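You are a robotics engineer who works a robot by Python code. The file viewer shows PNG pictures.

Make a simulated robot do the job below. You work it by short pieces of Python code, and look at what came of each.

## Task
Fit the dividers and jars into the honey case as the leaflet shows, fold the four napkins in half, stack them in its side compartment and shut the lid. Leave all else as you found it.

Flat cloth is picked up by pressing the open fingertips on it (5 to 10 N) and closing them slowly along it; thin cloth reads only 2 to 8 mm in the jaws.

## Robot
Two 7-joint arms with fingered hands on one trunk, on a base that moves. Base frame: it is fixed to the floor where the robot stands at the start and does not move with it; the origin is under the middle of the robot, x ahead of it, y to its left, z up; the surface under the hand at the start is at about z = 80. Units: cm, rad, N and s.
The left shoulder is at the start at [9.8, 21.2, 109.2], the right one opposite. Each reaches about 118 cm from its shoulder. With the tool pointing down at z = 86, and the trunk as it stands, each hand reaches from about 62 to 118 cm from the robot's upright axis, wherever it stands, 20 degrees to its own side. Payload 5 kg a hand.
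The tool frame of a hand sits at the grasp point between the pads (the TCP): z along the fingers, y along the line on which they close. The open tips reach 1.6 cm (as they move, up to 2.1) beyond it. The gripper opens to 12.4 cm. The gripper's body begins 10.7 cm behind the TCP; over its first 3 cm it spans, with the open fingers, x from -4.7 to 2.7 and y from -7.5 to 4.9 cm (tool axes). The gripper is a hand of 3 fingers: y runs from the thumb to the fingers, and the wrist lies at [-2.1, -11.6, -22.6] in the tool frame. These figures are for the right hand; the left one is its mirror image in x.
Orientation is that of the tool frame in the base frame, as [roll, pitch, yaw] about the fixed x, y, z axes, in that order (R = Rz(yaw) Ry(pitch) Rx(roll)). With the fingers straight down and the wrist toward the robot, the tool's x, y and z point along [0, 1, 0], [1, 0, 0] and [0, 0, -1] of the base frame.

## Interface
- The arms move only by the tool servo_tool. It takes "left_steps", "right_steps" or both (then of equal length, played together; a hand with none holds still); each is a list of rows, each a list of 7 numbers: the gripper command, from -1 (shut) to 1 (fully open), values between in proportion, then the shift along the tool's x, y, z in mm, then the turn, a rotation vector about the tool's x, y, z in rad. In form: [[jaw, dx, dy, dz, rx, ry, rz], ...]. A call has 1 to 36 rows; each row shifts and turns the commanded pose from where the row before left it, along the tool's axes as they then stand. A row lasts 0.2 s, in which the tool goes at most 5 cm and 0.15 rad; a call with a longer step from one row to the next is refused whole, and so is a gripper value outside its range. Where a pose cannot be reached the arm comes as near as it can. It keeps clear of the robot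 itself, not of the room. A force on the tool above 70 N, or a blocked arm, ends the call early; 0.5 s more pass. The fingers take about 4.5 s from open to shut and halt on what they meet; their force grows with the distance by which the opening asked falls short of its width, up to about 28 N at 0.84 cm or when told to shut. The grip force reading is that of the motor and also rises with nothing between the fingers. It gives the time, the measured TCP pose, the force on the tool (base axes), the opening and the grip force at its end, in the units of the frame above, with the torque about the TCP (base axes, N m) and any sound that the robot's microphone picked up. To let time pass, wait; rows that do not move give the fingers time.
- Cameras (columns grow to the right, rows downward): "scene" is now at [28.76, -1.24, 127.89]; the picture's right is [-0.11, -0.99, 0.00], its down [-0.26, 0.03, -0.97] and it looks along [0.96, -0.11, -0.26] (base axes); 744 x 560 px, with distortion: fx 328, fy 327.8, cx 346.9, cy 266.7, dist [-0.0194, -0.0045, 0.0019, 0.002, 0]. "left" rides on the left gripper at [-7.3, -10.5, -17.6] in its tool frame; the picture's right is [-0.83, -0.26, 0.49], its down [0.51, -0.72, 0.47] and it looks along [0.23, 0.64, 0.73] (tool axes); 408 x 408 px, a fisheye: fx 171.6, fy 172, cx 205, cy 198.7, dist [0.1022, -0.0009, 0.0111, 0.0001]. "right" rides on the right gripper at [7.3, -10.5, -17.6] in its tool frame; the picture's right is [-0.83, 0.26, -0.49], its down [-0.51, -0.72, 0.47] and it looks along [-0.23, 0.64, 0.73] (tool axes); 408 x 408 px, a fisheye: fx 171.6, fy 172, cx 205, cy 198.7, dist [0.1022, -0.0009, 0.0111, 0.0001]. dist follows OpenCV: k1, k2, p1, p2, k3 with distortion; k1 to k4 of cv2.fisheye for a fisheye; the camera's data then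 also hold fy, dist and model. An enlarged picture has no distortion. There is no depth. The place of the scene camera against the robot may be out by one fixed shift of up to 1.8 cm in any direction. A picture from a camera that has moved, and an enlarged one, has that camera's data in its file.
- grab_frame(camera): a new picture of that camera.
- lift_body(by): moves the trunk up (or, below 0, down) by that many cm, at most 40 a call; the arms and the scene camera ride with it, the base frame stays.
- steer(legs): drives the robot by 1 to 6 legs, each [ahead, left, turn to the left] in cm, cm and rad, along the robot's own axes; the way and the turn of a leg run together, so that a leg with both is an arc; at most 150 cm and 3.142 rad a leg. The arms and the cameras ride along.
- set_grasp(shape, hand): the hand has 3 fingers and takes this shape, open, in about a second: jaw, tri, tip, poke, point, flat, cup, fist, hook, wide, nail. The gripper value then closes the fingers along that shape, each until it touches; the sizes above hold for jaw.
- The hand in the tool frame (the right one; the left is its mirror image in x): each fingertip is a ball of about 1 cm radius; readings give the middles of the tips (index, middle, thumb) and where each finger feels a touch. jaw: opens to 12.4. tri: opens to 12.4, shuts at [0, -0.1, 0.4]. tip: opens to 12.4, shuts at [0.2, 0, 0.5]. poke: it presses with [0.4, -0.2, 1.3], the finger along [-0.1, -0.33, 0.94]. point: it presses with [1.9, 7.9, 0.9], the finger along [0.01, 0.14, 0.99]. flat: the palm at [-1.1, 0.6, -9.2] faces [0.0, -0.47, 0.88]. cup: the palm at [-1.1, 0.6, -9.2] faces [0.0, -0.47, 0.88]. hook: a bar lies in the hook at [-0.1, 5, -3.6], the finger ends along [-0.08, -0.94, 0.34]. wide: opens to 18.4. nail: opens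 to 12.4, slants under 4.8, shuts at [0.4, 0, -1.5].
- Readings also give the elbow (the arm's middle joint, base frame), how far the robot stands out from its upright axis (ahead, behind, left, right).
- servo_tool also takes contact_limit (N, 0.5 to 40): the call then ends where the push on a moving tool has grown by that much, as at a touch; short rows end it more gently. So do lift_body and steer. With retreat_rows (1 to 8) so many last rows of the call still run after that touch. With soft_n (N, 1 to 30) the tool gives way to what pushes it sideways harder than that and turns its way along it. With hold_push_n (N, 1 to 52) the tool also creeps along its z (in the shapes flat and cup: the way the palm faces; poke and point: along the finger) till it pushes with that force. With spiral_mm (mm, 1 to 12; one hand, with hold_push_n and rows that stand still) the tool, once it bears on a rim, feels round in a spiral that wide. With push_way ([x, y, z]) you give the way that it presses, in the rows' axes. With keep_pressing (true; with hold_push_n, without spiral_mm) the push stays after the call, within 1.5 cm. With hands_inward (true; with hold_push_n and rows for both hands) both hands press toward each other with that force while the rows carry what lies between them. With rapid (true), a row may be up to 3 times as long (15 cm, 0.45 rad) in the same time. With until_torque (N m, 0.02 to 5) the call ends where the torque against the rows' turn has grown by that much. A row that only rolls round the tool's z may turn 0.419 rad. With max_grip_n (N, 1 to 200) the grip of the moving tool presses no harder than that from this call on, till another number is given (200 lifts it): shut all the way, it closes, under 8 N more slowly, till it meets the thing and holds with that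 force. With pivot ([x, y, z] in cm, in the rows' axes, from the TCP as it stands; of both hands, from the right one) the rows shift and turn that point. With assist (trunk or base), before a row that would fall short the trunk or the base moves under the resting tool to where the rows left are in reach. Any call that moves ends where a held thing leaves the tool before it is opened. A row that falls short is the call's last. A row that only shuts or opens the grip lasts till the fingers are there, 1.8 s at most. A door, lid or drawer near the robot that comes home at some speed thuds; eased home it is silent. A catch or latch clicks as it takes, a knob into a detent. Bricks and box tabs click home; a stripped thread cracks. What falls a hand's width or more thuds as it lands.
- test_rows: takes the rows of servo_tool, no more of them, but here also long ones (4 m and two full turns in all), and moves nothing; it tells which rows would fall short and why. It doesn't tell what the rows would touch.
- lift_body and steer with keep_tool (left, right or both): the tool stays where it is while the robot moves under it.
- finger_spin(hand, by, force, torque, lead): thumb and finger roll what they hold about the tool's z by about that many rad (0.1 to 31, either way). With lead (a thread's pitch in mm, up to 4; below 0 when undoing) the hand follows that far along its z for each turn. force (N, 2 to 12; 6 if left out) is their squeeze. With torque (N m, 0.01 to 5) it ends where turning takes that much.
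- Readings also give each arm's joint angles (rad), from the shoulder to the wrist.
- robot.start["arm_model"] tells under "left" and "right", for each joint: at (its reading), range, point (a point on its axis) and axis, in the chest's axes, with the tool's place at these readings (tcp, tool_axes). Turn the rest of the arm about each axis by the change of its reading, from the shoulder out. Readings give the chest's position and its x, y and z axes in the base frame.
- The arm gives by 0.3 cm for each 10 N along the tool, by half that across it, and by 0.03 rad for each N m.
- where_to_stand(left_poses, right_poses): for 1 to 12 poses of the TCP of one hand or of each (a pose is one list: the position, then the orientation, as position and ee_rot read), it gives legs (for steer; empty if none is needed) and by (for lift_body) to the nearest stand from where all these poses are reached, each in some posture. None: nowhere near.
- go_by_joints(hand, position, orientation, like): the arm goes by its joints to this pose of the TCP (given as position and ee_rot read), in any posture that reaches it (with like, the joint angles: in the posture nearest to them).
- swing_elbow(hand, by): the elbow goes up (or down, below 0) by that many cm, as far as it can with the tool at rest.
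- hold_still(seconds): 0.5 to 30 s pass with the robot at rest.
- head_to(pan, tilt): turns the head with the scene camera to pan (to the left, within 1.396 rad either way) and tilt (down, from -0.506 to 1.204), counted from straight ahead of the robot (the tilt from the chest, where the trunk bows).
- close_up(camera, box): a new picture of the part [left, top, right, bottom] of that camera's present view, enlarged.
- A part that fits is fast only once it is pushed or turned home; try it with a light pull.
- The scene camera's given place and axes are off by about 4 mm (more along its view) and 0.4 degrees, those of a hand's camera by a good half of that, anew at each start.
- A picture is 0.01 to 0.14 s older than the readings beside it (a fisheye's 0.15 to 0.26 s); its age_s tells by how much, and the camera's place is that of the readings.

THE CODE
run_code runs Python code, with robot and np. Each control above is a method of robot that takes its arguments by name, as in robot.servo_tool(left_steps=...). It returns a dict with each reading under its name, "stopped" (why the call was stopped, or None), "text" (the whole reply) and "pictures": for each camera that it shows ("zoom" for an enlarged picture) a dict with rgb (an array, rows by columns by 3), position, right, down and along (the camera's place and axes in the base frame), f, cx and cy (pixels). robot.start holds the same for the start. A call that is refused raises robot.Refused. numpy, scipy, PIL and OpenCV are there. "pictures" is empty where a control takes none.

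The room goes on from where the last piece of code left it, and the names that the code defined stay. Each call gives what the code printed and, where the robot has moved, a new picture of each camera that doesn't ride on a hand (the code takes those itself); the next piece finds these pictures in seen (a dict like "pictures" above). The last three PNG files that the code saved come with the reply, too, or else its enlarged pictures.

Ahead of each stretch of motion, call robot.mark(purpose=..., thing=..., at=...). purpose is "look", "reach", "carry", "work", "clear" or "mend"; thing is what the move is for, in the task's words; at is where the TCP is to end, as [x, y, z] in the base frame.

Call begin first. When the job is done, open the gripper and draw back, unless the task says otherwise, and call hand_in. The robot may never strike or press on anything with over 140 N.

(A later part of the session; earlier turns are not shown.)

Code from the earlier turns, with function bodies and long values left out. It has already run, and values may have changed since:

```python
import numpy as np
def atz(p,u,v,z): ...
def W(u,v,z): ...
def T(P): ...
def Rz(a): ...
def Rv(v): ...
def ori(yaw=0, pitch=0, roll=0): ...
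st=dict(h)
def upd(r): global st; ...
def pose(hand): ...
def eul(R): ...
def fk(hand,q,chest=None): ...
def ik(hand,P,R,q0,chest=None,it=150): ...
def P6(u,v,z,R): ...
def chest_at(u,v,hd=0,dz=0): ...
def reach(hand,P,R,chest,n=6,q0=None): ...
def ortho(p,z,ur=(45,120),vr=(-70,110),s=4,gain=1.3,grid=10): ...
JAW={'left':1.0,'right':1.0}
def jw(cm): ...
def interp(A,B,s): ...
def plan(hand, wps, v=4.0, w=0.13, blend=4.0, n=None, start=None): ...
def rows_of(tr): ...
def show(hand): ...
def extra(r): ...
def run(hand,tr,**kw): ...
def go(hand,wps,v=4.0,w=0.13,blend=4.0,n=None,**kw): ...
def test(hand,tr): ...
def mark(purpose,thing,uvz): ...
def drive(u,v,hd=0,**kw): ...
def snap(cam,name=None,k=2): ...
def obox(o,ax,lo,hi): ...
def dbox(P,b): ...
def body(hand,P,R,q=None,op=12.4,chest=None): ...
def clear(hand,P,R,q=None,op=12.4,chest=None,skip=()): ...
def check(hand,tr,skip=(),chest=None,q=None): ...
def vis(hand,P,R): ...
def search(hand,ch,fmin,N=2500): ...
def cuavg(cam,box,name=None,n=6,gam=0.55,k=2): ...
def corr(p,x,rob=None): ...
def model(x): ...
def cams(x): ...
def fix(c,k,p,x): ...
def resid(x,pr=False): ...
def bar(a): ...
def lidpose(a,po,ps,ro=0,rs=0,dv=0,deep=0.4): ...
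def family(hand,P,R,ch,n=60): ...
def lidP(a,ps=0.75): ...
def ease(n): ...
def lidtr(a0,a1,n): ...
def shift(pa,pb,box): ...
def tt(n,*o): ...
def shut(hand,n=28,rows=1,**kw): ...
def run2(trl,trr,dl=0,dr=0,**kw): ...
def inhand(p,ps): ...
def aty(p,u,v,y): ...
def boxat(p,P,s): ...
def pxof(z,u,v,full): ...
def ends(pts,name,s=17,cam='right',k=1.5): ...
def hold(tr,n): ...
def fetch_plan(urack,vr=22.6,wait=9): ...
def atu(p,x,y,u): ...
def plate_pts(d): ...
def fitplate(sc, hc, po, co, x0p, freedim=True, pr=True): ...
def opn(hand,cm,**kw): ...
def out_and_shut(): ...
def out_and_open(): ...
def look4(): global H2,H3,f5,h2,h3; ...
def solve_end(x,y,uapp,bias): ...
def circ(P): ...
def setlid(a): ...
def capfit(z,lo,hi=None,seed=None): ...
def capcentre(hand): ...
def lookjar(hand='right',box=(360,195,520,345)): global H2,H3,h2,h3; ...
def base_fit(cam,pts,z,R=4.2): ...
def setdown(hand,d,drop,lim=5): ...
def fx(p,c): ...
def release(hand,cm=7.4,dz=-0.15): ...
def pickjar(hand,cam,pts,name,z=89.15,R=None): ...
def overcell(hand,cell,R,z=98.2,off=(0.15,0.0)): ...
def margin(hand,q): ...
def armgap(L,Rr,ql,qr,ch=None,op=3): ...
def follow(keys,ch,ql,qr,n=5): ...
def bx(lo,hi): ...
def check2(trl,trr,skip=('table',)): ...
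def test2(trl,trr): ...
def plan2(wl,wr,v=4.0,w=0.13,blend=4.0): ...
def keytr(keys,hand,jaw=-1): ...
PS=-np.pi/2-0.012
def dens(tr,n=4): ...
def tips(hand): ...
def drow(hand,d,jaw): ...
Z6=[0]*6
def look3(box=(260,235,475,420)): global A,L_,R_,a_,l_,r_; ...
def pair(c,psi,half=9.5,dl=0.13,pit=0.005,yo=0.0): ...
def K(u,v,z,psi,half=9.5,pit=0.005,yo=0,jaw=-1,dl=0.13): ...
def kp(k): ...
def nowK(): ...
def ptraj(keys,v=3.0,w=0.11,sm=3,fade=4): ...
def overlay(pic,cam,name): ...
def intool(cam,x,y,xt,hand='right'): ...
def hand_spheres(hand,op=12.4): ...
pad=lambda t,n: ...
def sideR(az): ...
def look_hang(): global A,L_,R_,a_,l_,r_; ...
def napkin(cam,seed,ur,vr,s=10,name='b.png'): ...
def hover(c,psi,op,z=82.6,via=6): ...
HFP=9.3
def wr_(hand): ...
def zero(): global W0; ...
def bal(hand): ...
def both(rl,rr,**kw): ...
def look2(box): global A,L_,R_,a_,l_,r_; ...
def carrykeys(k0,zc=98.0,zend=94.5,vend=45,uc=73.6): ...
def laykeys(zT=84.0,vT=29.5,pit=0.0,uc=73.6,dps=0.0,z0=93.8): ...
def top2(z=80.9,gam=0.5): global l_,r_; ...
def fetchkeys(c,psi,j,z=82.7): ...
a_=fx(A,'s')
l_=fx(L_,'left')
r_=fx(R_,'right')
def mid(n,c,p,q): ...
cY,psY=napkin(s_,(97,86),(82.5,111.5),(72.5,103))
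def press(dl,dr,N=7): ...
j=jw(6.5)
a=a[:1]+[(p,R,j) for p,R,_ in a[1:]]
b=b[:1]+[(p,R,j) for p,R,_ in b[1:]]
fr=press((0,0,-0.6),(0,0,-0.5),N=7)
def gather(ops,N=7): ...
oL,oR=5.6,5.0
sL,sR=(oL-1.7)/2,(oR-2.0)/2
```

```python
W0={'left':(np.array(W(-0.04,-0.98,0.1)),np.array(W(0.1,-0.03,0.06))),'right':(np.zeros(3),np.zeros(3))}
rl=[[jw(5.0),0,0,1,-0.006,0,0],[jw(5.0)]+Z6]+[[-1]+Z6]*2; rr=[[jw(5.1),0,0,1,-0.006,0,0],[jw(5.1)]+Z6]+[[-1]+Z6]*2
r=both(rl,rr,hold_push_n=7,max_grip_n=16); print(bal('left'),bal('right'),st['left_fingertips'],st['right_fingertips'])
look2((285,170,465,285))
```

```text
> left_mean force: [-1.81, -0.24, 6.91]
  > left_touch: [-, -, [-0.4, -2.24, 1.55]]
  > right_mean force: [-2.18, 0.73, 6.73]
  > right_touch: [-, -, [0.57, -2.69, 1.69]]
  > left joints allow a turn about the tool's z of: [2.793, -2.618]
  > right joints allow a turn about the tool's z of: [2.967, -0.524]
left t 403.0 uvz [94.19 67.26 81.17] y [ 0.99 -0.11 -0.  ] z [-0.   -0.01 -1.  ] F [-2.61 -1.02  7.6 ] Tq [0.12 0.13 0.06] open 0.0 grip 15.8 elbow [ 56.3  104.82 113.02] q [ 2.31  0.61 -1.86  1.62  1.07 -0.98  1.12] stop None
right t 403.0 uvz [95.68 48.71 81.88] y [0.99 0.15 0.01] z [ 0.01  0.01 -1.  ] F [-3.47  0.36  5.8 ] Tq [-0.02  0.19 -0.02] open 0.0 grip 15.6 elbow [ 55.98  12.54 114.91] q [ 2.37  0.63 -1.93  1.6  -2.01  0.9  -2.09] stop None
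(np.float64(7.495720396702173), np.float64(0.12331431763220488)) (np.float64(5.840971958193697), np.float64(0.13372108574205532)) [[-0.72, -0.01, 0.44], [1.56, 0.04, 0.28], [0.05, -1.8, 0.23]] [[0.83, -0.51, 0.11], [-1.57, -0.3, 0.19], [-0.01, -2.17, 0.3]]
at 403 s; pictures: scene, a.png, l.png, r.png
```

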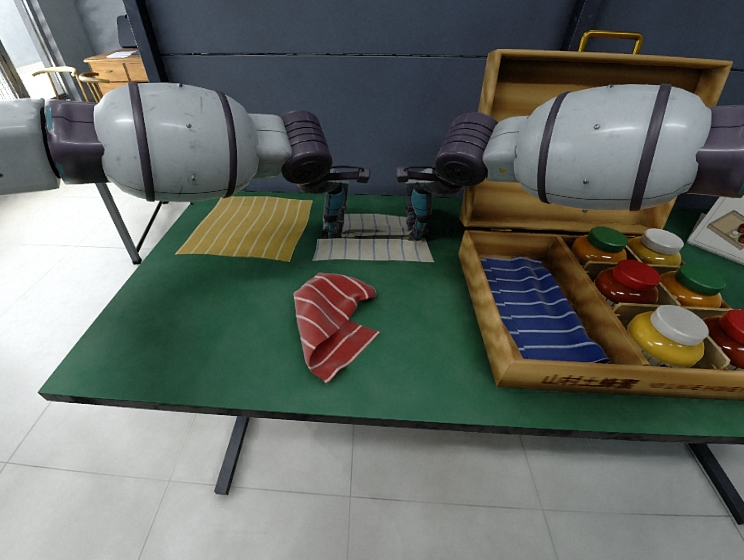

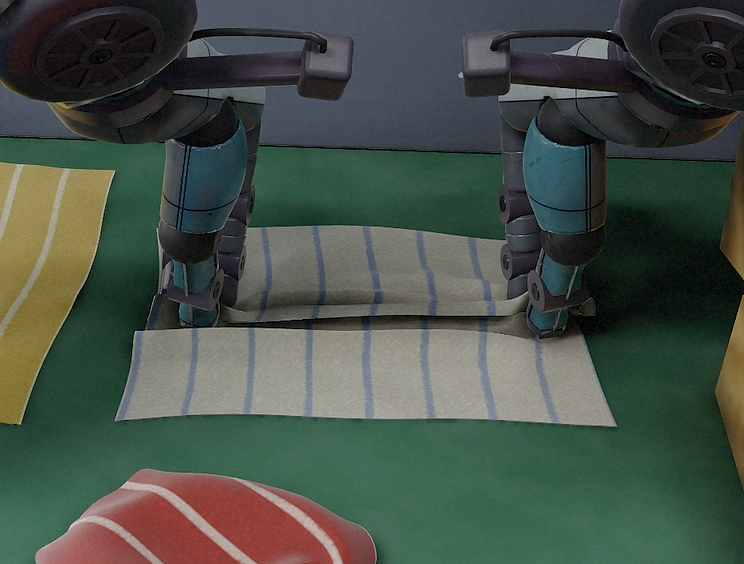

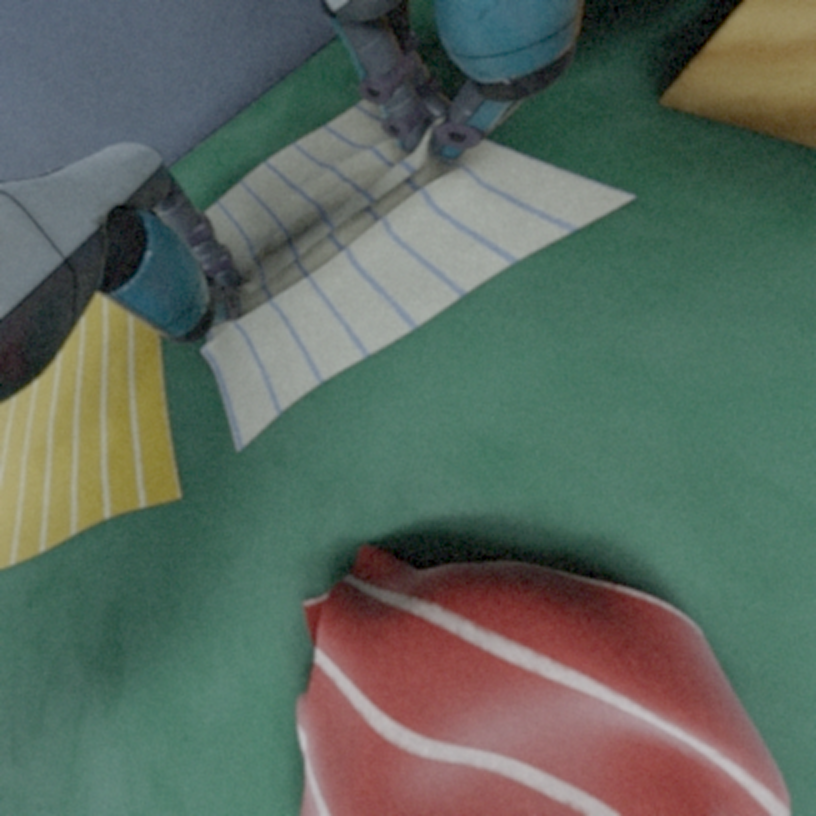

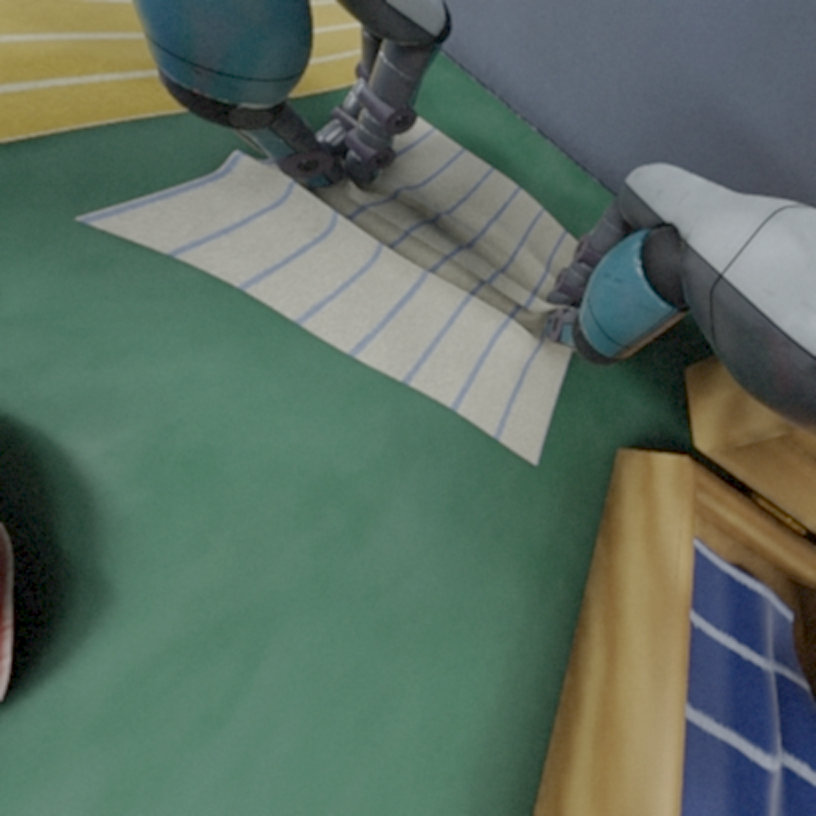

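```python
rows=[[-1,0,0,-d,0,0,0] for d in(3,6,10,13,13,11,7,3)]
both(rows,rows,max_grip_n=22); print(st['left_fingertips'],st['right_fingertips'])
look2((285,160,465,285))
```

```text
> left joints allow a turn about the tool's z of: [2.618, -2.618]
  > right joints allow a turn about the tool's z of: [2.793, -0.524]
left t 405.2 uvz [94.38 67.35 87.31] y [ 0.99 -0.11  0.  ] z [ 0.   -0.01 -1.  ] F [-0.21 -1.37  0.  ] Tq [ 0.1  -0.05  0.04] open 0.0 grip 22.0 elbow [ 55.7  105.24 116.01] q [ 2.38  0.62 -1.82  1.63  1.16 -1.03  1.07] stop None
right t 405.2 uvz [95.78 48.69 88.12] y [0.99 0.15 0.02] z [ 0.02  0.01 -1.  ] F [-0.3   0.21 -0.4 ] Tq [ 0.09 -0.08  0.01] open 0.0 grip 22.1 elbow [ 55.19  12.07 117.72] q [ 2.44  0.64 -1.89  1.61 -1.94  0.96 -2.14] stop None
[[-0.99, -0.19, 0.29], [1.54, -0.09, 0.35], [0.1, -1.6, 0.32]] [[0.82, -0.31, 0.37], [-1.52, -0.13, 0.25], [-0.09, -1.88, 0.32]]
at 405 s; pictures: scene, a.png, l.png, r.png
```

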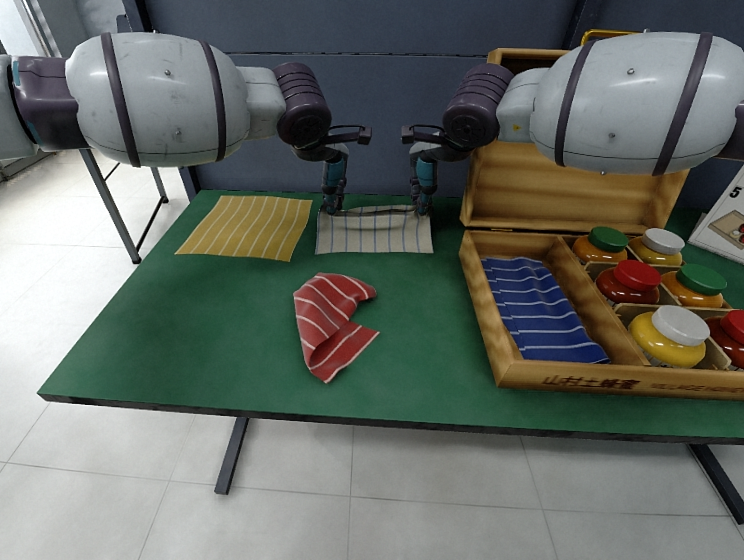

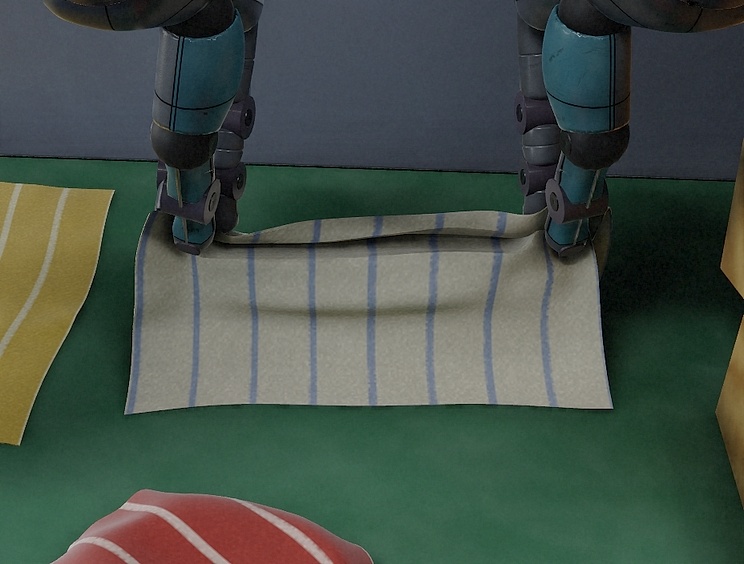

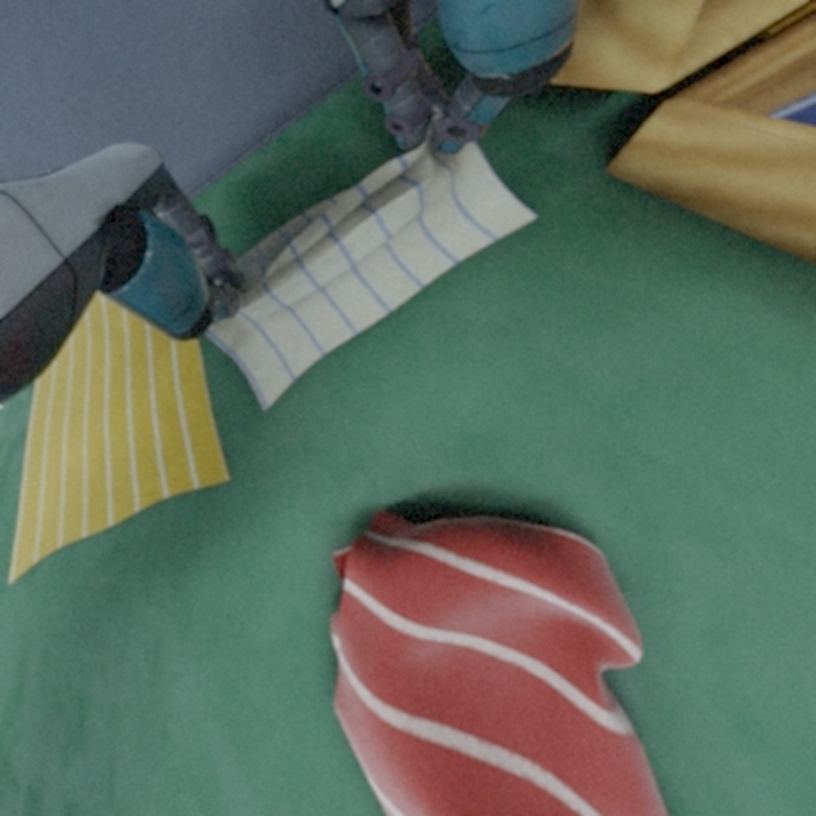

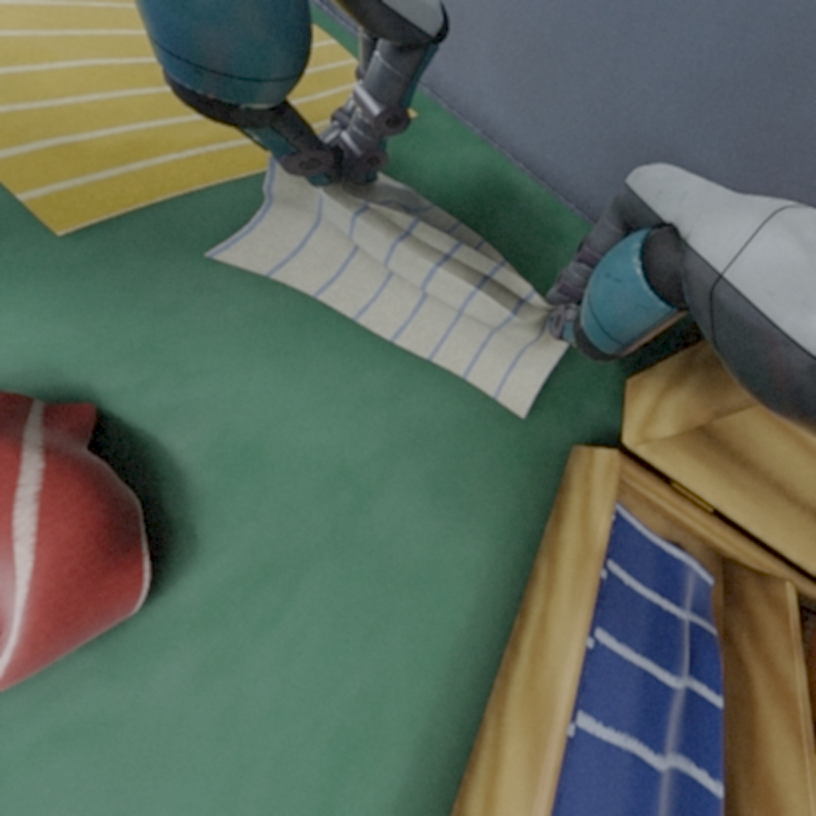

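```python
RB=np.array([0,0,0.6]); LB=np.zeros(3); k0=nowK(); print(k0); HF=9.1
def farcarry(k0,zc=96,zend=94,vend=46,uc=73.6):
    return [K(k0[0]-2,k0[1]+1,zc,k0[3],HF),K(82,max(k0[1]-12,60),zc,-0.35,HF,0.005,0.02),K(76,max(k0[1]-27,55),zc,-1.0,HF,0.005,0.05),K(uc,vend+3,zc-0.5,PS,HF,0.005,0.08),K(uc,vend,zend,PS,HF,0.005,0.08)]
tl,tr_=ptraj(farcarry(k0),v=3.2,w=0.12); check2(tl,tr_); test2(tl,tr_)
mark('carry','white napkin',(73.6,29,85))
run2(tl,tr_,max_grip_n=18); print(st['left_fingertips'],st['right_fingertips'])
look2((380,190,620,400))
```

```text
[95.08 58.02 87.42  0.08  9.35  0.01 -0.06 -1.    0.13]
19 rows; ik err 0.02 {} q [ 2.27  0.37 -1.53  1.43  2.   -1.11 -0.64]
19 rows; ik err 0.03 {'lid': 2.9} q [ 2.67  0.58 -1.9   2.18 -1.44  1.94 -0.28]
arm gap 1.9
every row is in reach
left fingertips at the last pose, as now bent (base frame): [[92.9, 13.2, 93.7], [95.1, 12.1, 93.7], [94.4, 14.0, 93.7]]
right fingertips at the last pose, as now bent (base frame): [[77.8, 19.4, 94.3], [75.4, 19.7, 94.3], [77.2, 21.2, 94.3]]
  > left joints allow a turn about the tool's z of: [2.269, -0.873]
  > right joints allow a turn about the tool's z of: [3.665, -2.269]
left t 409.6 uvz [82.66 45.92 94.05] y [-0.06 -1.    0.01] z [-0.   -0.01 -1.  ] F [-0.45 -0.5   0.  ] Tq [ 0.1   0.06 -0.02] open 0.0 grip 18.2 elbow [ 61.1   94.23 112.5 ] q [ 2.27  0.37 -1.52  1.43  2.   -1.11 -0.64] stop None
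right t 409.6 uvz [64.52 46.02 94.57] y [ 0.2  -0.98  0.  ] z [-0.01 -0.   -1.  ] F [ 0.54 -0.   -0.2 ] Tq [-0.01 -0.01  0.01] open 0.0 grip 17.9 elbow [ 53.33  14.68 127.78] q [ 2.68  0.58 -1.91  2.17 -1.44  1.93 -0.29] stop None
[[-1.07, -0.04, 0.44], [1.44, -0.01, 0.4], [0.11, -1.33, 0.23]] [[0.7, -0.21, 0.37], [-1.48, -0.05, 0.37], [-0.2, -1.67, 0.18]]
at 410 s; pictures: scene, a.png, l.png, r.png
```

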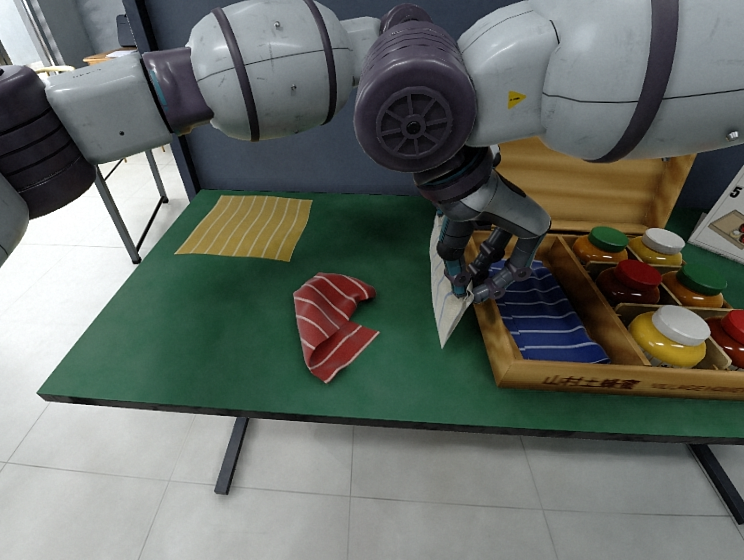

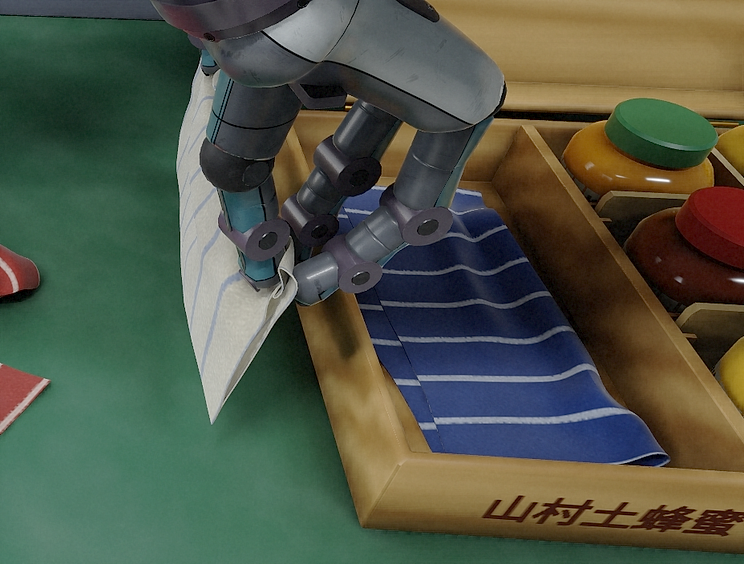

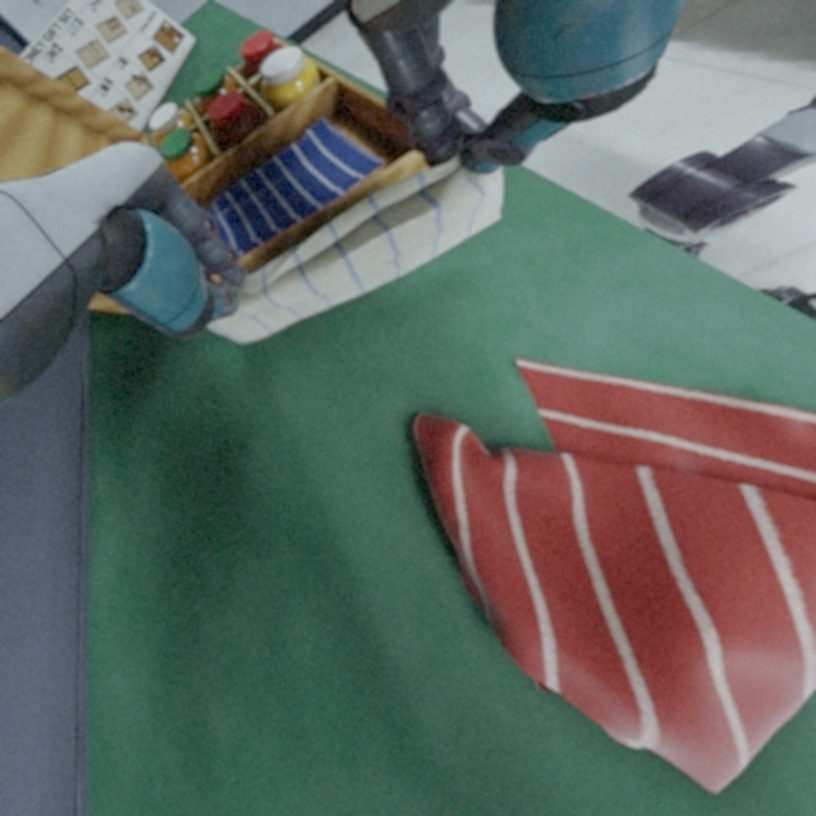

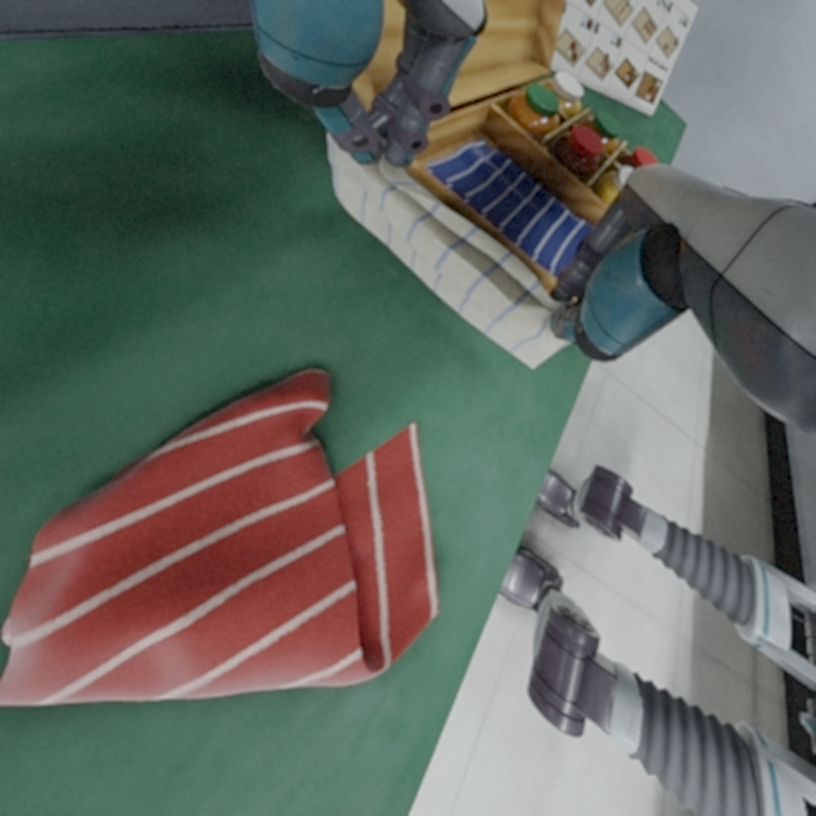

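```python
tt('near A',(a_,212,424),(l_,501,216),(r_,534,367)); tt('far A',(l_,243,344),(r_,335,196))
A=cuavg('scene',(410,270,500,360),'a.png',n=2,gam=1.0,k=2); a_=fx(A,'s')
print(st['t'])
```

```text
near A [61.23 48.68 84.5 ] [0.21, 0.46, 0.25]
far A [86.47 47.33 83.97] [0.38, 0.38]
409.6
at 410 s; pictures: a.png
```

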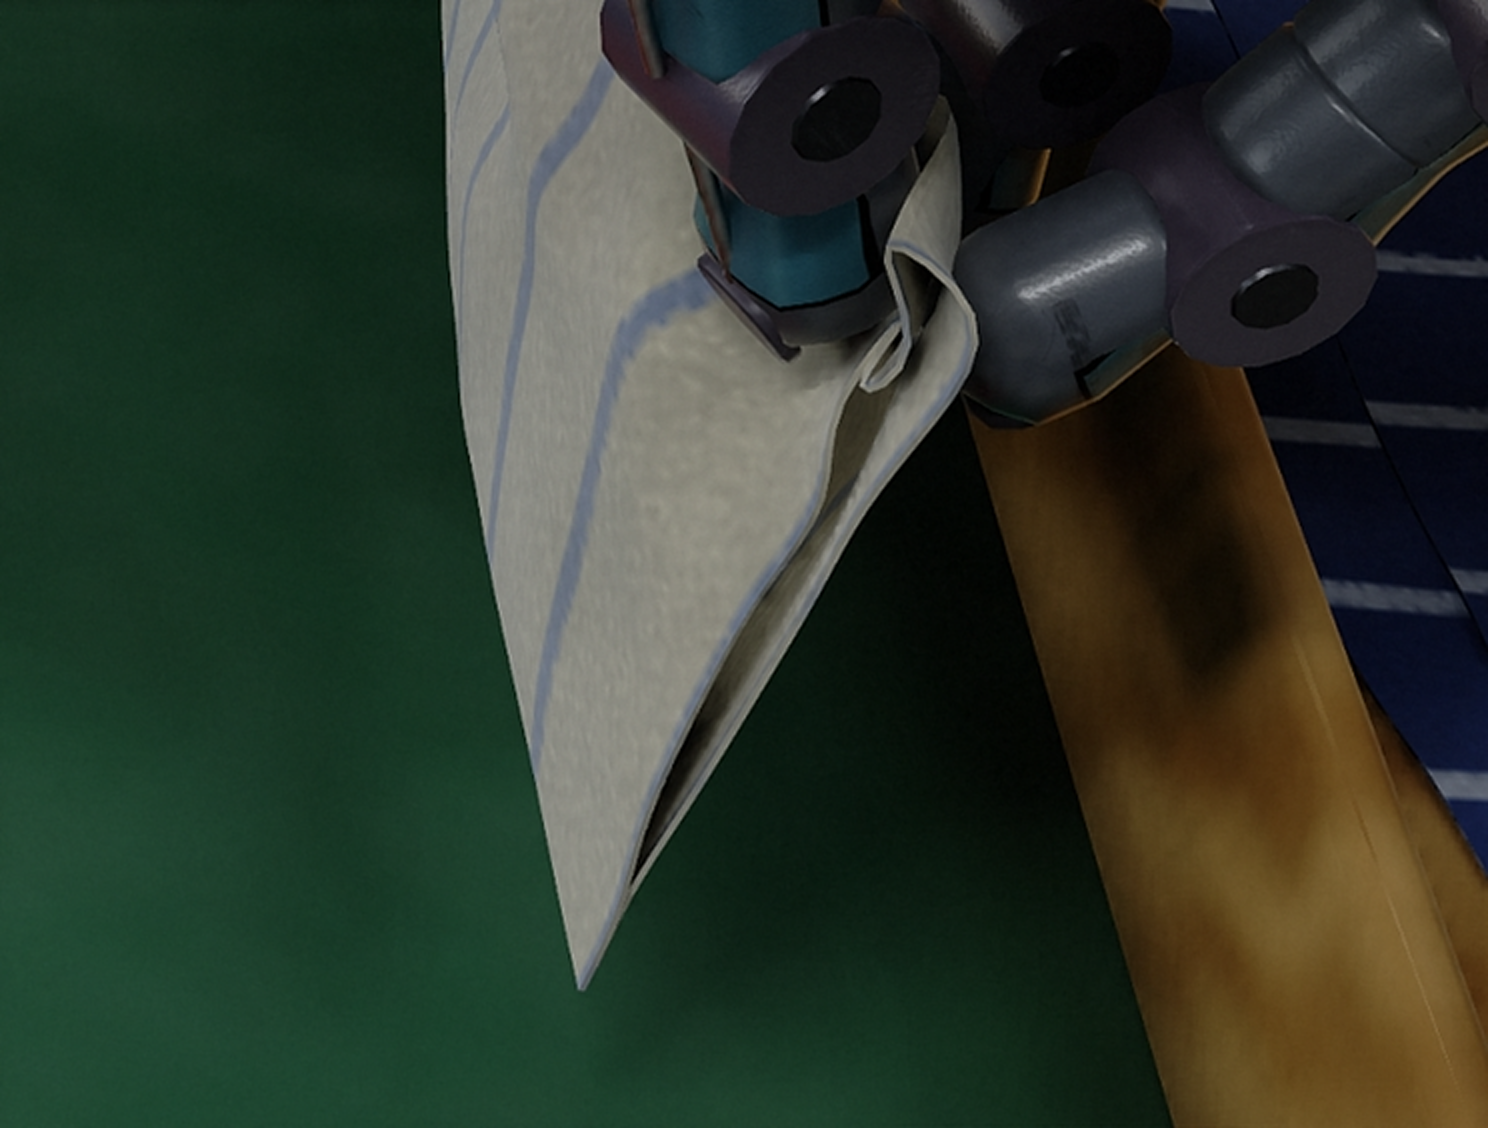

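```python
uc=73.7
ks=[K(uc,43,98,PS,HF,0.01,0.08),K(uc,35.0,98,PS,HF,0.02,0.08),K(uc,34.8,92.3,PS,HF,0.05,0.08),K(uc,34.2,90.6,PS,HF,0.06,0.08),K(uc,31.3,88.2,PS,HF,0.06,0.08),K(uc,29.2,85.8,PS,HF,0.06,0.08),K(uc,28.4,84.4,PS,HF,0.06,0.08)]
tl,tr_=ptraj(ks,v=1.6); check2(tl,tr_); test2(tl,tr_)
run2(tl,tr_)
look2((440,200,700,400))
```

```text
19 rows; ik err 0.03 {'lid': 2.2, 'wL': 5.0, 'wR': 2.9, 'part': 1.5, 'pML': 5.1, 'pRL': 1.5} q [ 2.15  0.05 -1.57  1.18  1.93 -0.95 -0.64]
19 rows; ik err 0.04 {'wL': 5.3, 'wF': 3.0, 'part': 2.1, 'pFL': 1.7, 'pML': 4.9} q [ 2.63  0.93 -2.12  2.29 -1.82  1.89 -0.49]
arm gap 1.9
every row is in reach
left fingertips at the last pose, as now bent (base frame): [[86.4, -3.4, 84.0], [88.7, -4.6, 84.0], [88.1, -2.6, 84.0]]
right fingertips at the last pose, as now bent (base frame): [[71.4, 2.9, 84.6], [69.2, 3.3, 84.7], [70.8, 4.6, 84.7]]
  > left joints allow a turn about the tool's z of: [1.047, -1.396]
  > right joints allow a turn about the tool's z of: [4.014, -2.094]
left t 414.7 uvz [82.75 28.37 84.36] y [-0.07 -1.    0.06] z [-0.   -0.06 -1.  ] F [-0.3  -0.87 -0.2 ] Tq [ 0.12  0.02 -0.01] open 0.0 grip 17.6 elbow [ 63.29  79.4  106.81] q [ 2.14  0.05 -1.56  1.18  1.92 -0.96 -0.64] stop None
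right t 414.7 uvz [64.62 28.52 85.01] y [ 0.2  -0.98  0.06] z [ 0.   -0.06 -1.  ] F [ 0.13 -0.06  0.1 ] Tq [0.02 0.02 0.02] open 0.0 grip 18.0 elbow [ 44.75   1.46 120.41] q [ 2.62  0.93 -2.13  2.29 -1.83  1.88 -0.49] stop None
at 415 s; pictures: scene, a.png, l.png, r.png
```

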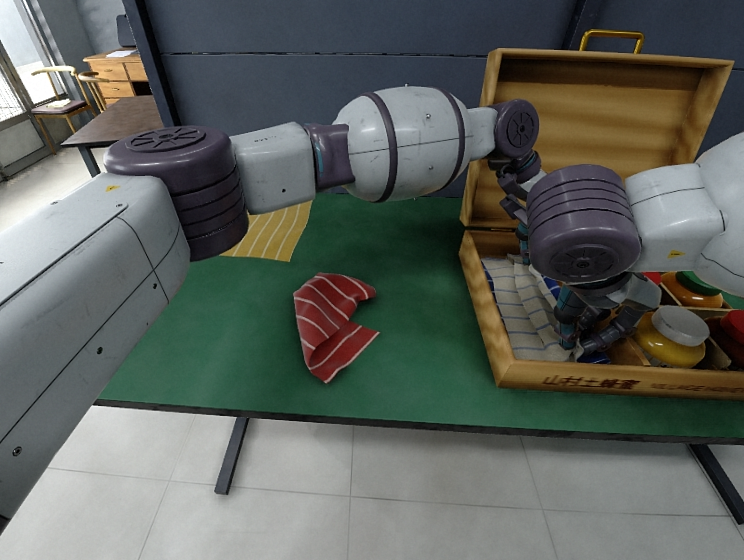

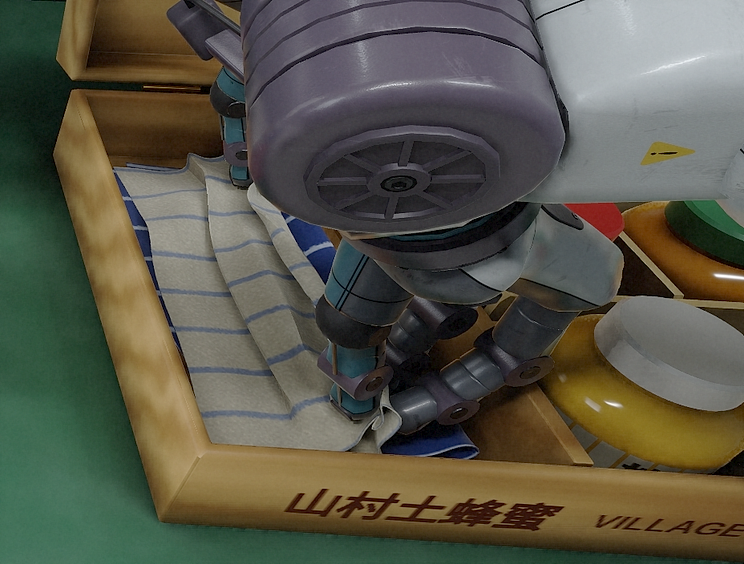

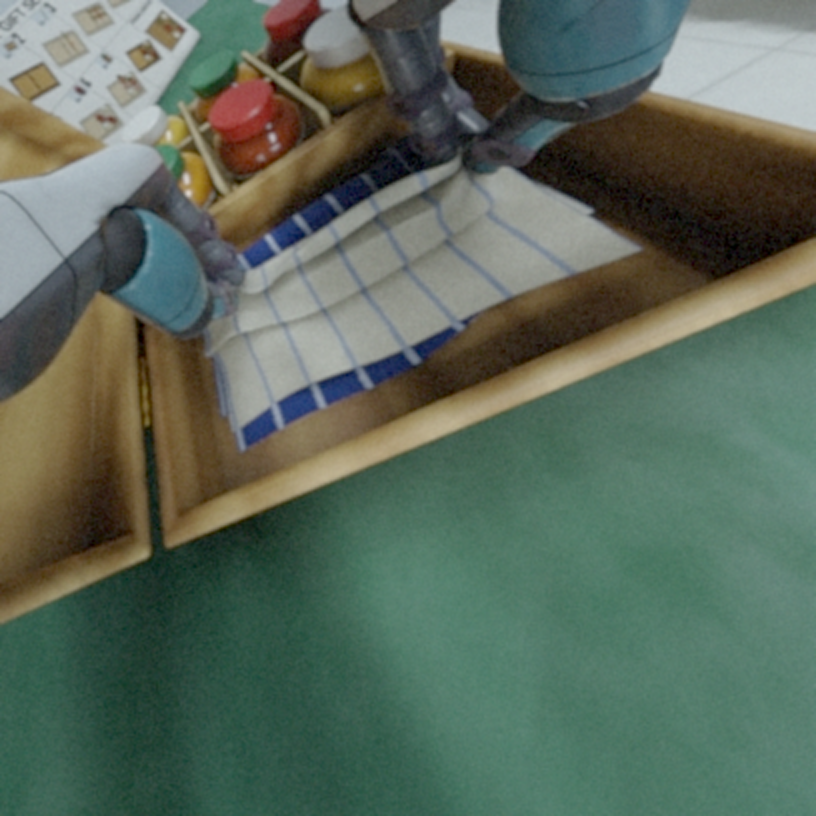

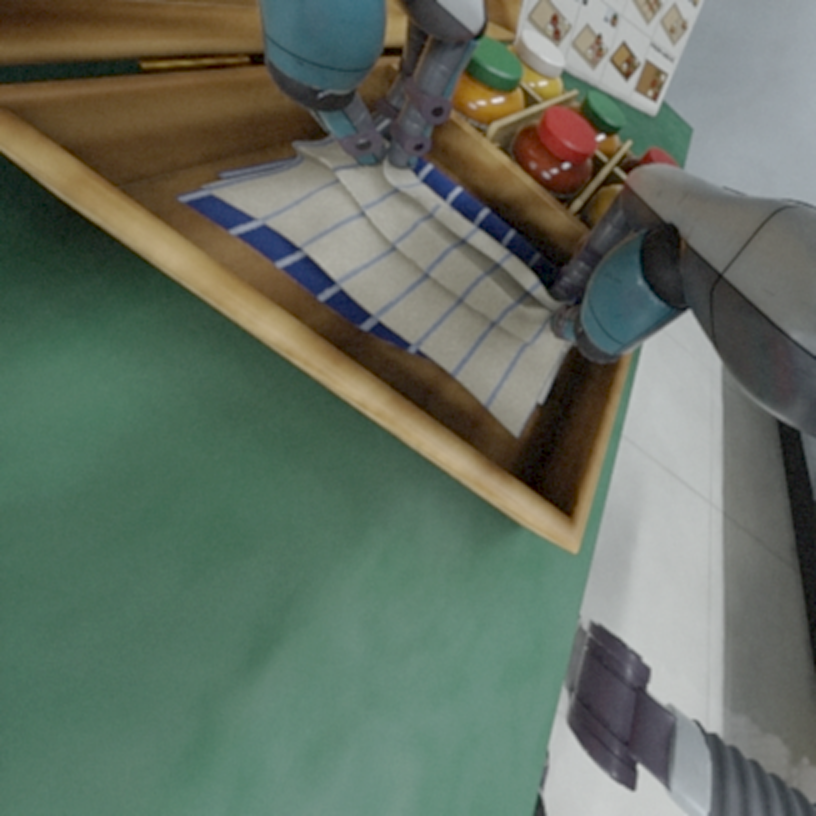

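```python
top2(81.2,gam=0.8)
```

```text
at 415 s; pictures: a.png
```

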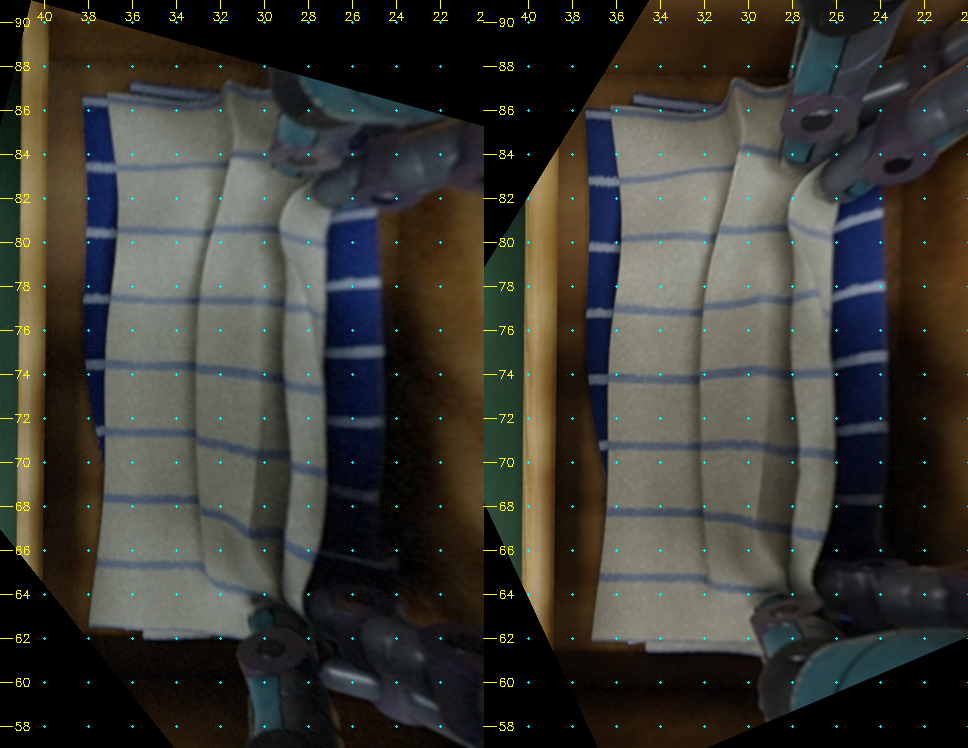

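```python
mark('clear','white napkin',(73.7,29,92))
j=jw(3.4)
def orow(hand,d,j,rx): r=drow(hand,d,j); r[4]=rx; return r
both([orow('left',(0,0.4,0.4),j,-0.08),[j]+Z6],[orow('right',(0,0.4,0.4),j,-0.08),[j]+Z6])
hold=None
top2(81.3,gam=0.8)
A=cuavg('scene',(440,200,700,400),'b.png',n=1,gam=0.8,k=1)
```

```text
> left_touch: [-, [1.59, 5.37, -0.41], -]
  > left joints allow a turn about the tool's z of: [1.222, -1.571]
  > right joints allow a turn about the tool's z of: [3.84, -2.094]
left t 416.2 uvz [82.74 28.69 84.74] y [-0.06 -0.99  0.14] z [-0.   -0.14 -0.99] F [ 0.45 -0.04  0.  ] Tq [ 0.06  0.04 -0.01] open 3.54 grip 0.1 elbow [ 63.17  81.3  105.71] q [ 2.12  0.09 -1.53  1.22  1.94 -0.9  -0.68] stop None
right t 416.2 uvz [64.69 29.   85.46] y [ 0.2  -0.97  0.14] z [ 0.02 -0.13 -0.99] F [-0.24 -0.2  -0.1 ] Tq [ 0.03 -0.02  0.04] open 3.43 grip 0.0 elbow [ 46.66   3.18 120.99] q [ 2.62  0.88 -2.13  2.29 -1.83  1.94 -0.44] stop None
at 416 s; pictures: scene, a.png, b.png
```

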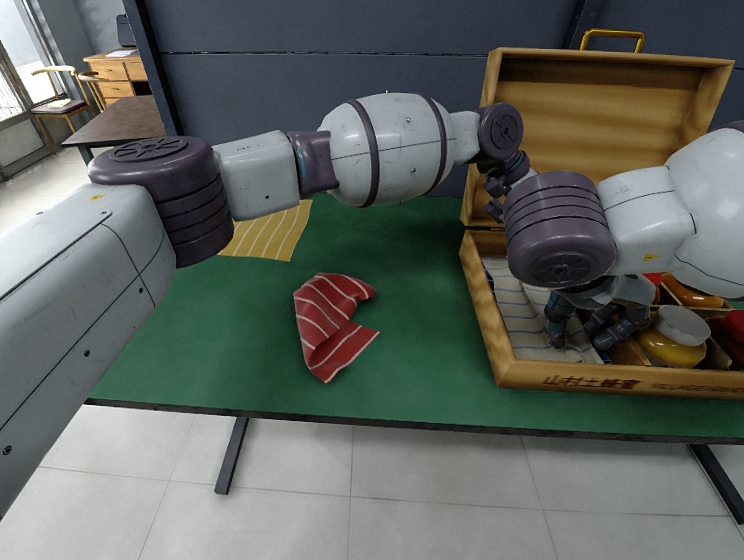

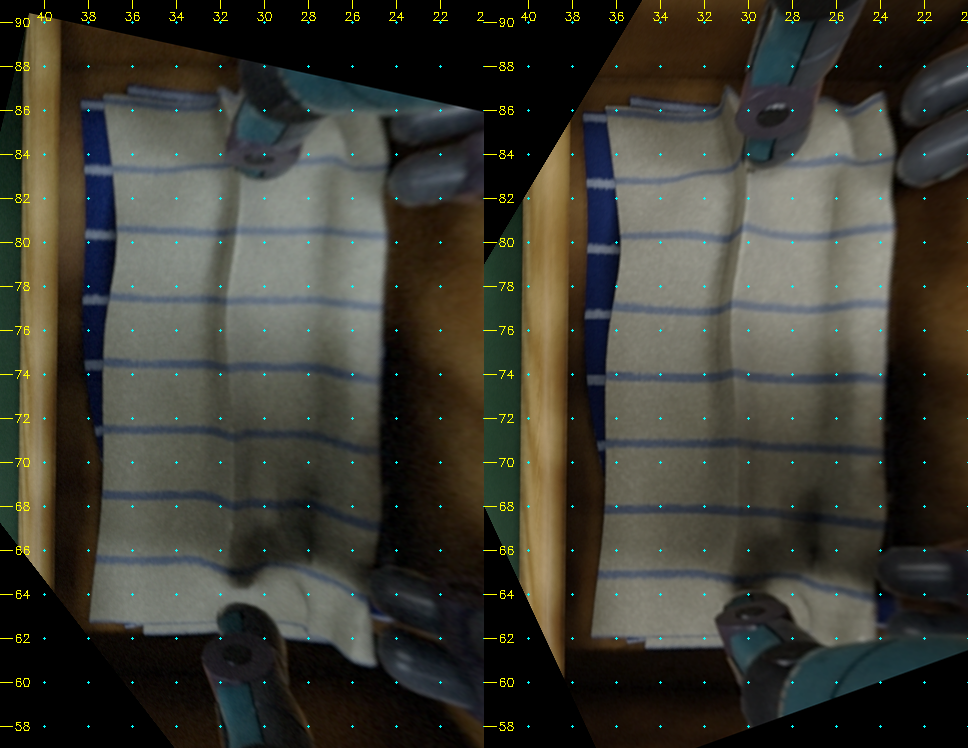

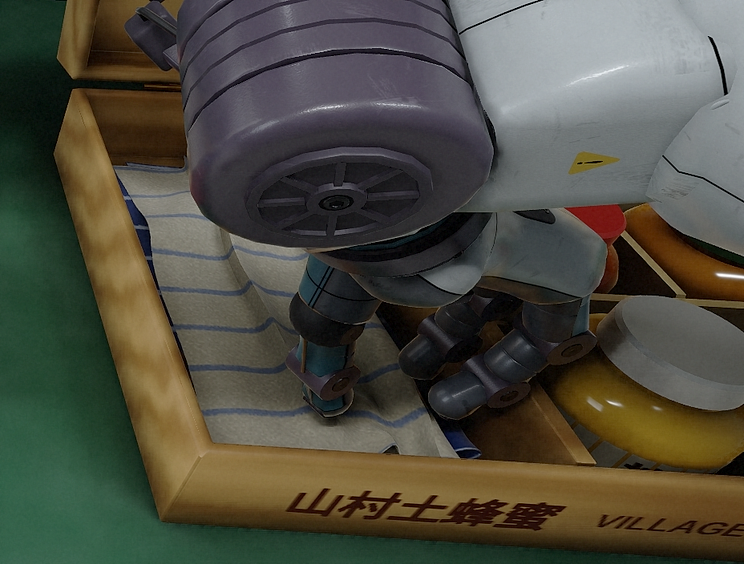

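```python
RB=np.array([0.25,0,0.55]); OP=7.5; j=jw(OP); print(cY,psY)
k0=nowK(); j0=k0[7]; c=cY+[0.2,0]
ks=[K(k0[0],k0[1]+2.5,92.5,PS,9.2,0.08,0.06,j0),K(74,47,95,-1.3,9.3,0.01,0.04,jw(5)),K(82,70,93,-0.55,9.3,0.005,0,j),K(c[0]-2,c[1]-1,88,psY,HFP,0.003,0,j),K(*c,84.2,psY,HFP,0.003,0,j),K(*c,82.5,psY,HFP,0.003,0,j)]
tl,tr_=ptraj(ks,v=4.0,w=0.13); check2(tl,tr_); test2(tl,tr_)
mark('reach','yellow napkin',[*cY,81.4])
run2(tl,tr_)
A=cuavg('scene',(160,170,330,285),'a.png',n=1,gam=0.7,k=1); a_=fx(A,'s'); overlay(A,a_,'a.png')
L_=cuavg('left',[200,110,400,310],'l.png',n=3,gam=0.7,k=2); R_=cuavg('right',[10,100,220,310],'r.png',n=2,gam=0.7,k=2); l_=fx(L_,'left'); r_=fx(R_,'right')
```

```text
[97.27 86.6 ] -0.04229249011857666
23 rows; ik err 0.02 {'lid': 2.4, 'wL': 5.0, 'wR': 3.0, 'part': 1.7, 'pML': 5.0, 'pRL': 1.7} q [ 2.31  0.93 -1.83  1.43  1.41 -0.8   0.42]
23 rows; ik err 0.02 {'wL': 5.3, 'wF': 3.5, 'part': 2.0, 'pFL': 2.1, 'pML': 4.9} q [ 2.34  0.09 -1.88  1.23 -1.97  1.06 -1.89]
arm gap 1.9
every row is in reach
left fingertips at the last pose, as now bent (base frame): [[127.9, 51.6, 82.2], [129.2, 53.6, 82.2], [123.7, 55.1, 82.4]]
right fingertips at the last pose, as now bent (base frame): [[121.7, 36.2, 82.1], [121.0, 34.0, 82.1], [116.2, 37.0, 82.3]]
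  > left joints allow a turn about the tool's z of: [1.745, -2.793]
  > right joints allow a turn about the tool's z of: [1.396, -0.698]
left t 421.3 uvz [97.72 95.97 82.71] y [ 0.99 -0.17 -0.  ] z [-0.  0. -1.] F [ 0.29 -0.74 -0.3 ] Tq [0.09 0.01 0.03] open 7.24 grip 0.0 elbow [ 46.2  116.77 111.81] q [ 2.3   0.94 -1.82  1.43  1.4  -0.81  0.42] stop None
right t 421.3 uvz [97.43 77.18 82.65] y [ 1.    0.08 -0.  ] z [-0.   -0.01 -1.  ] F [-0.07  0.19 -0.3 ] Tq [-0.01  0.01 -0.03] open 7.31 grip 0.0 elbow [ 63.31  37.42 114.4 ] q [ 2.32  0.09 -1.87  1.22 -1.97  1.06 -1.9 ] stop None
at 421 s; pictures: scene, a.png, l.png, r.png
```

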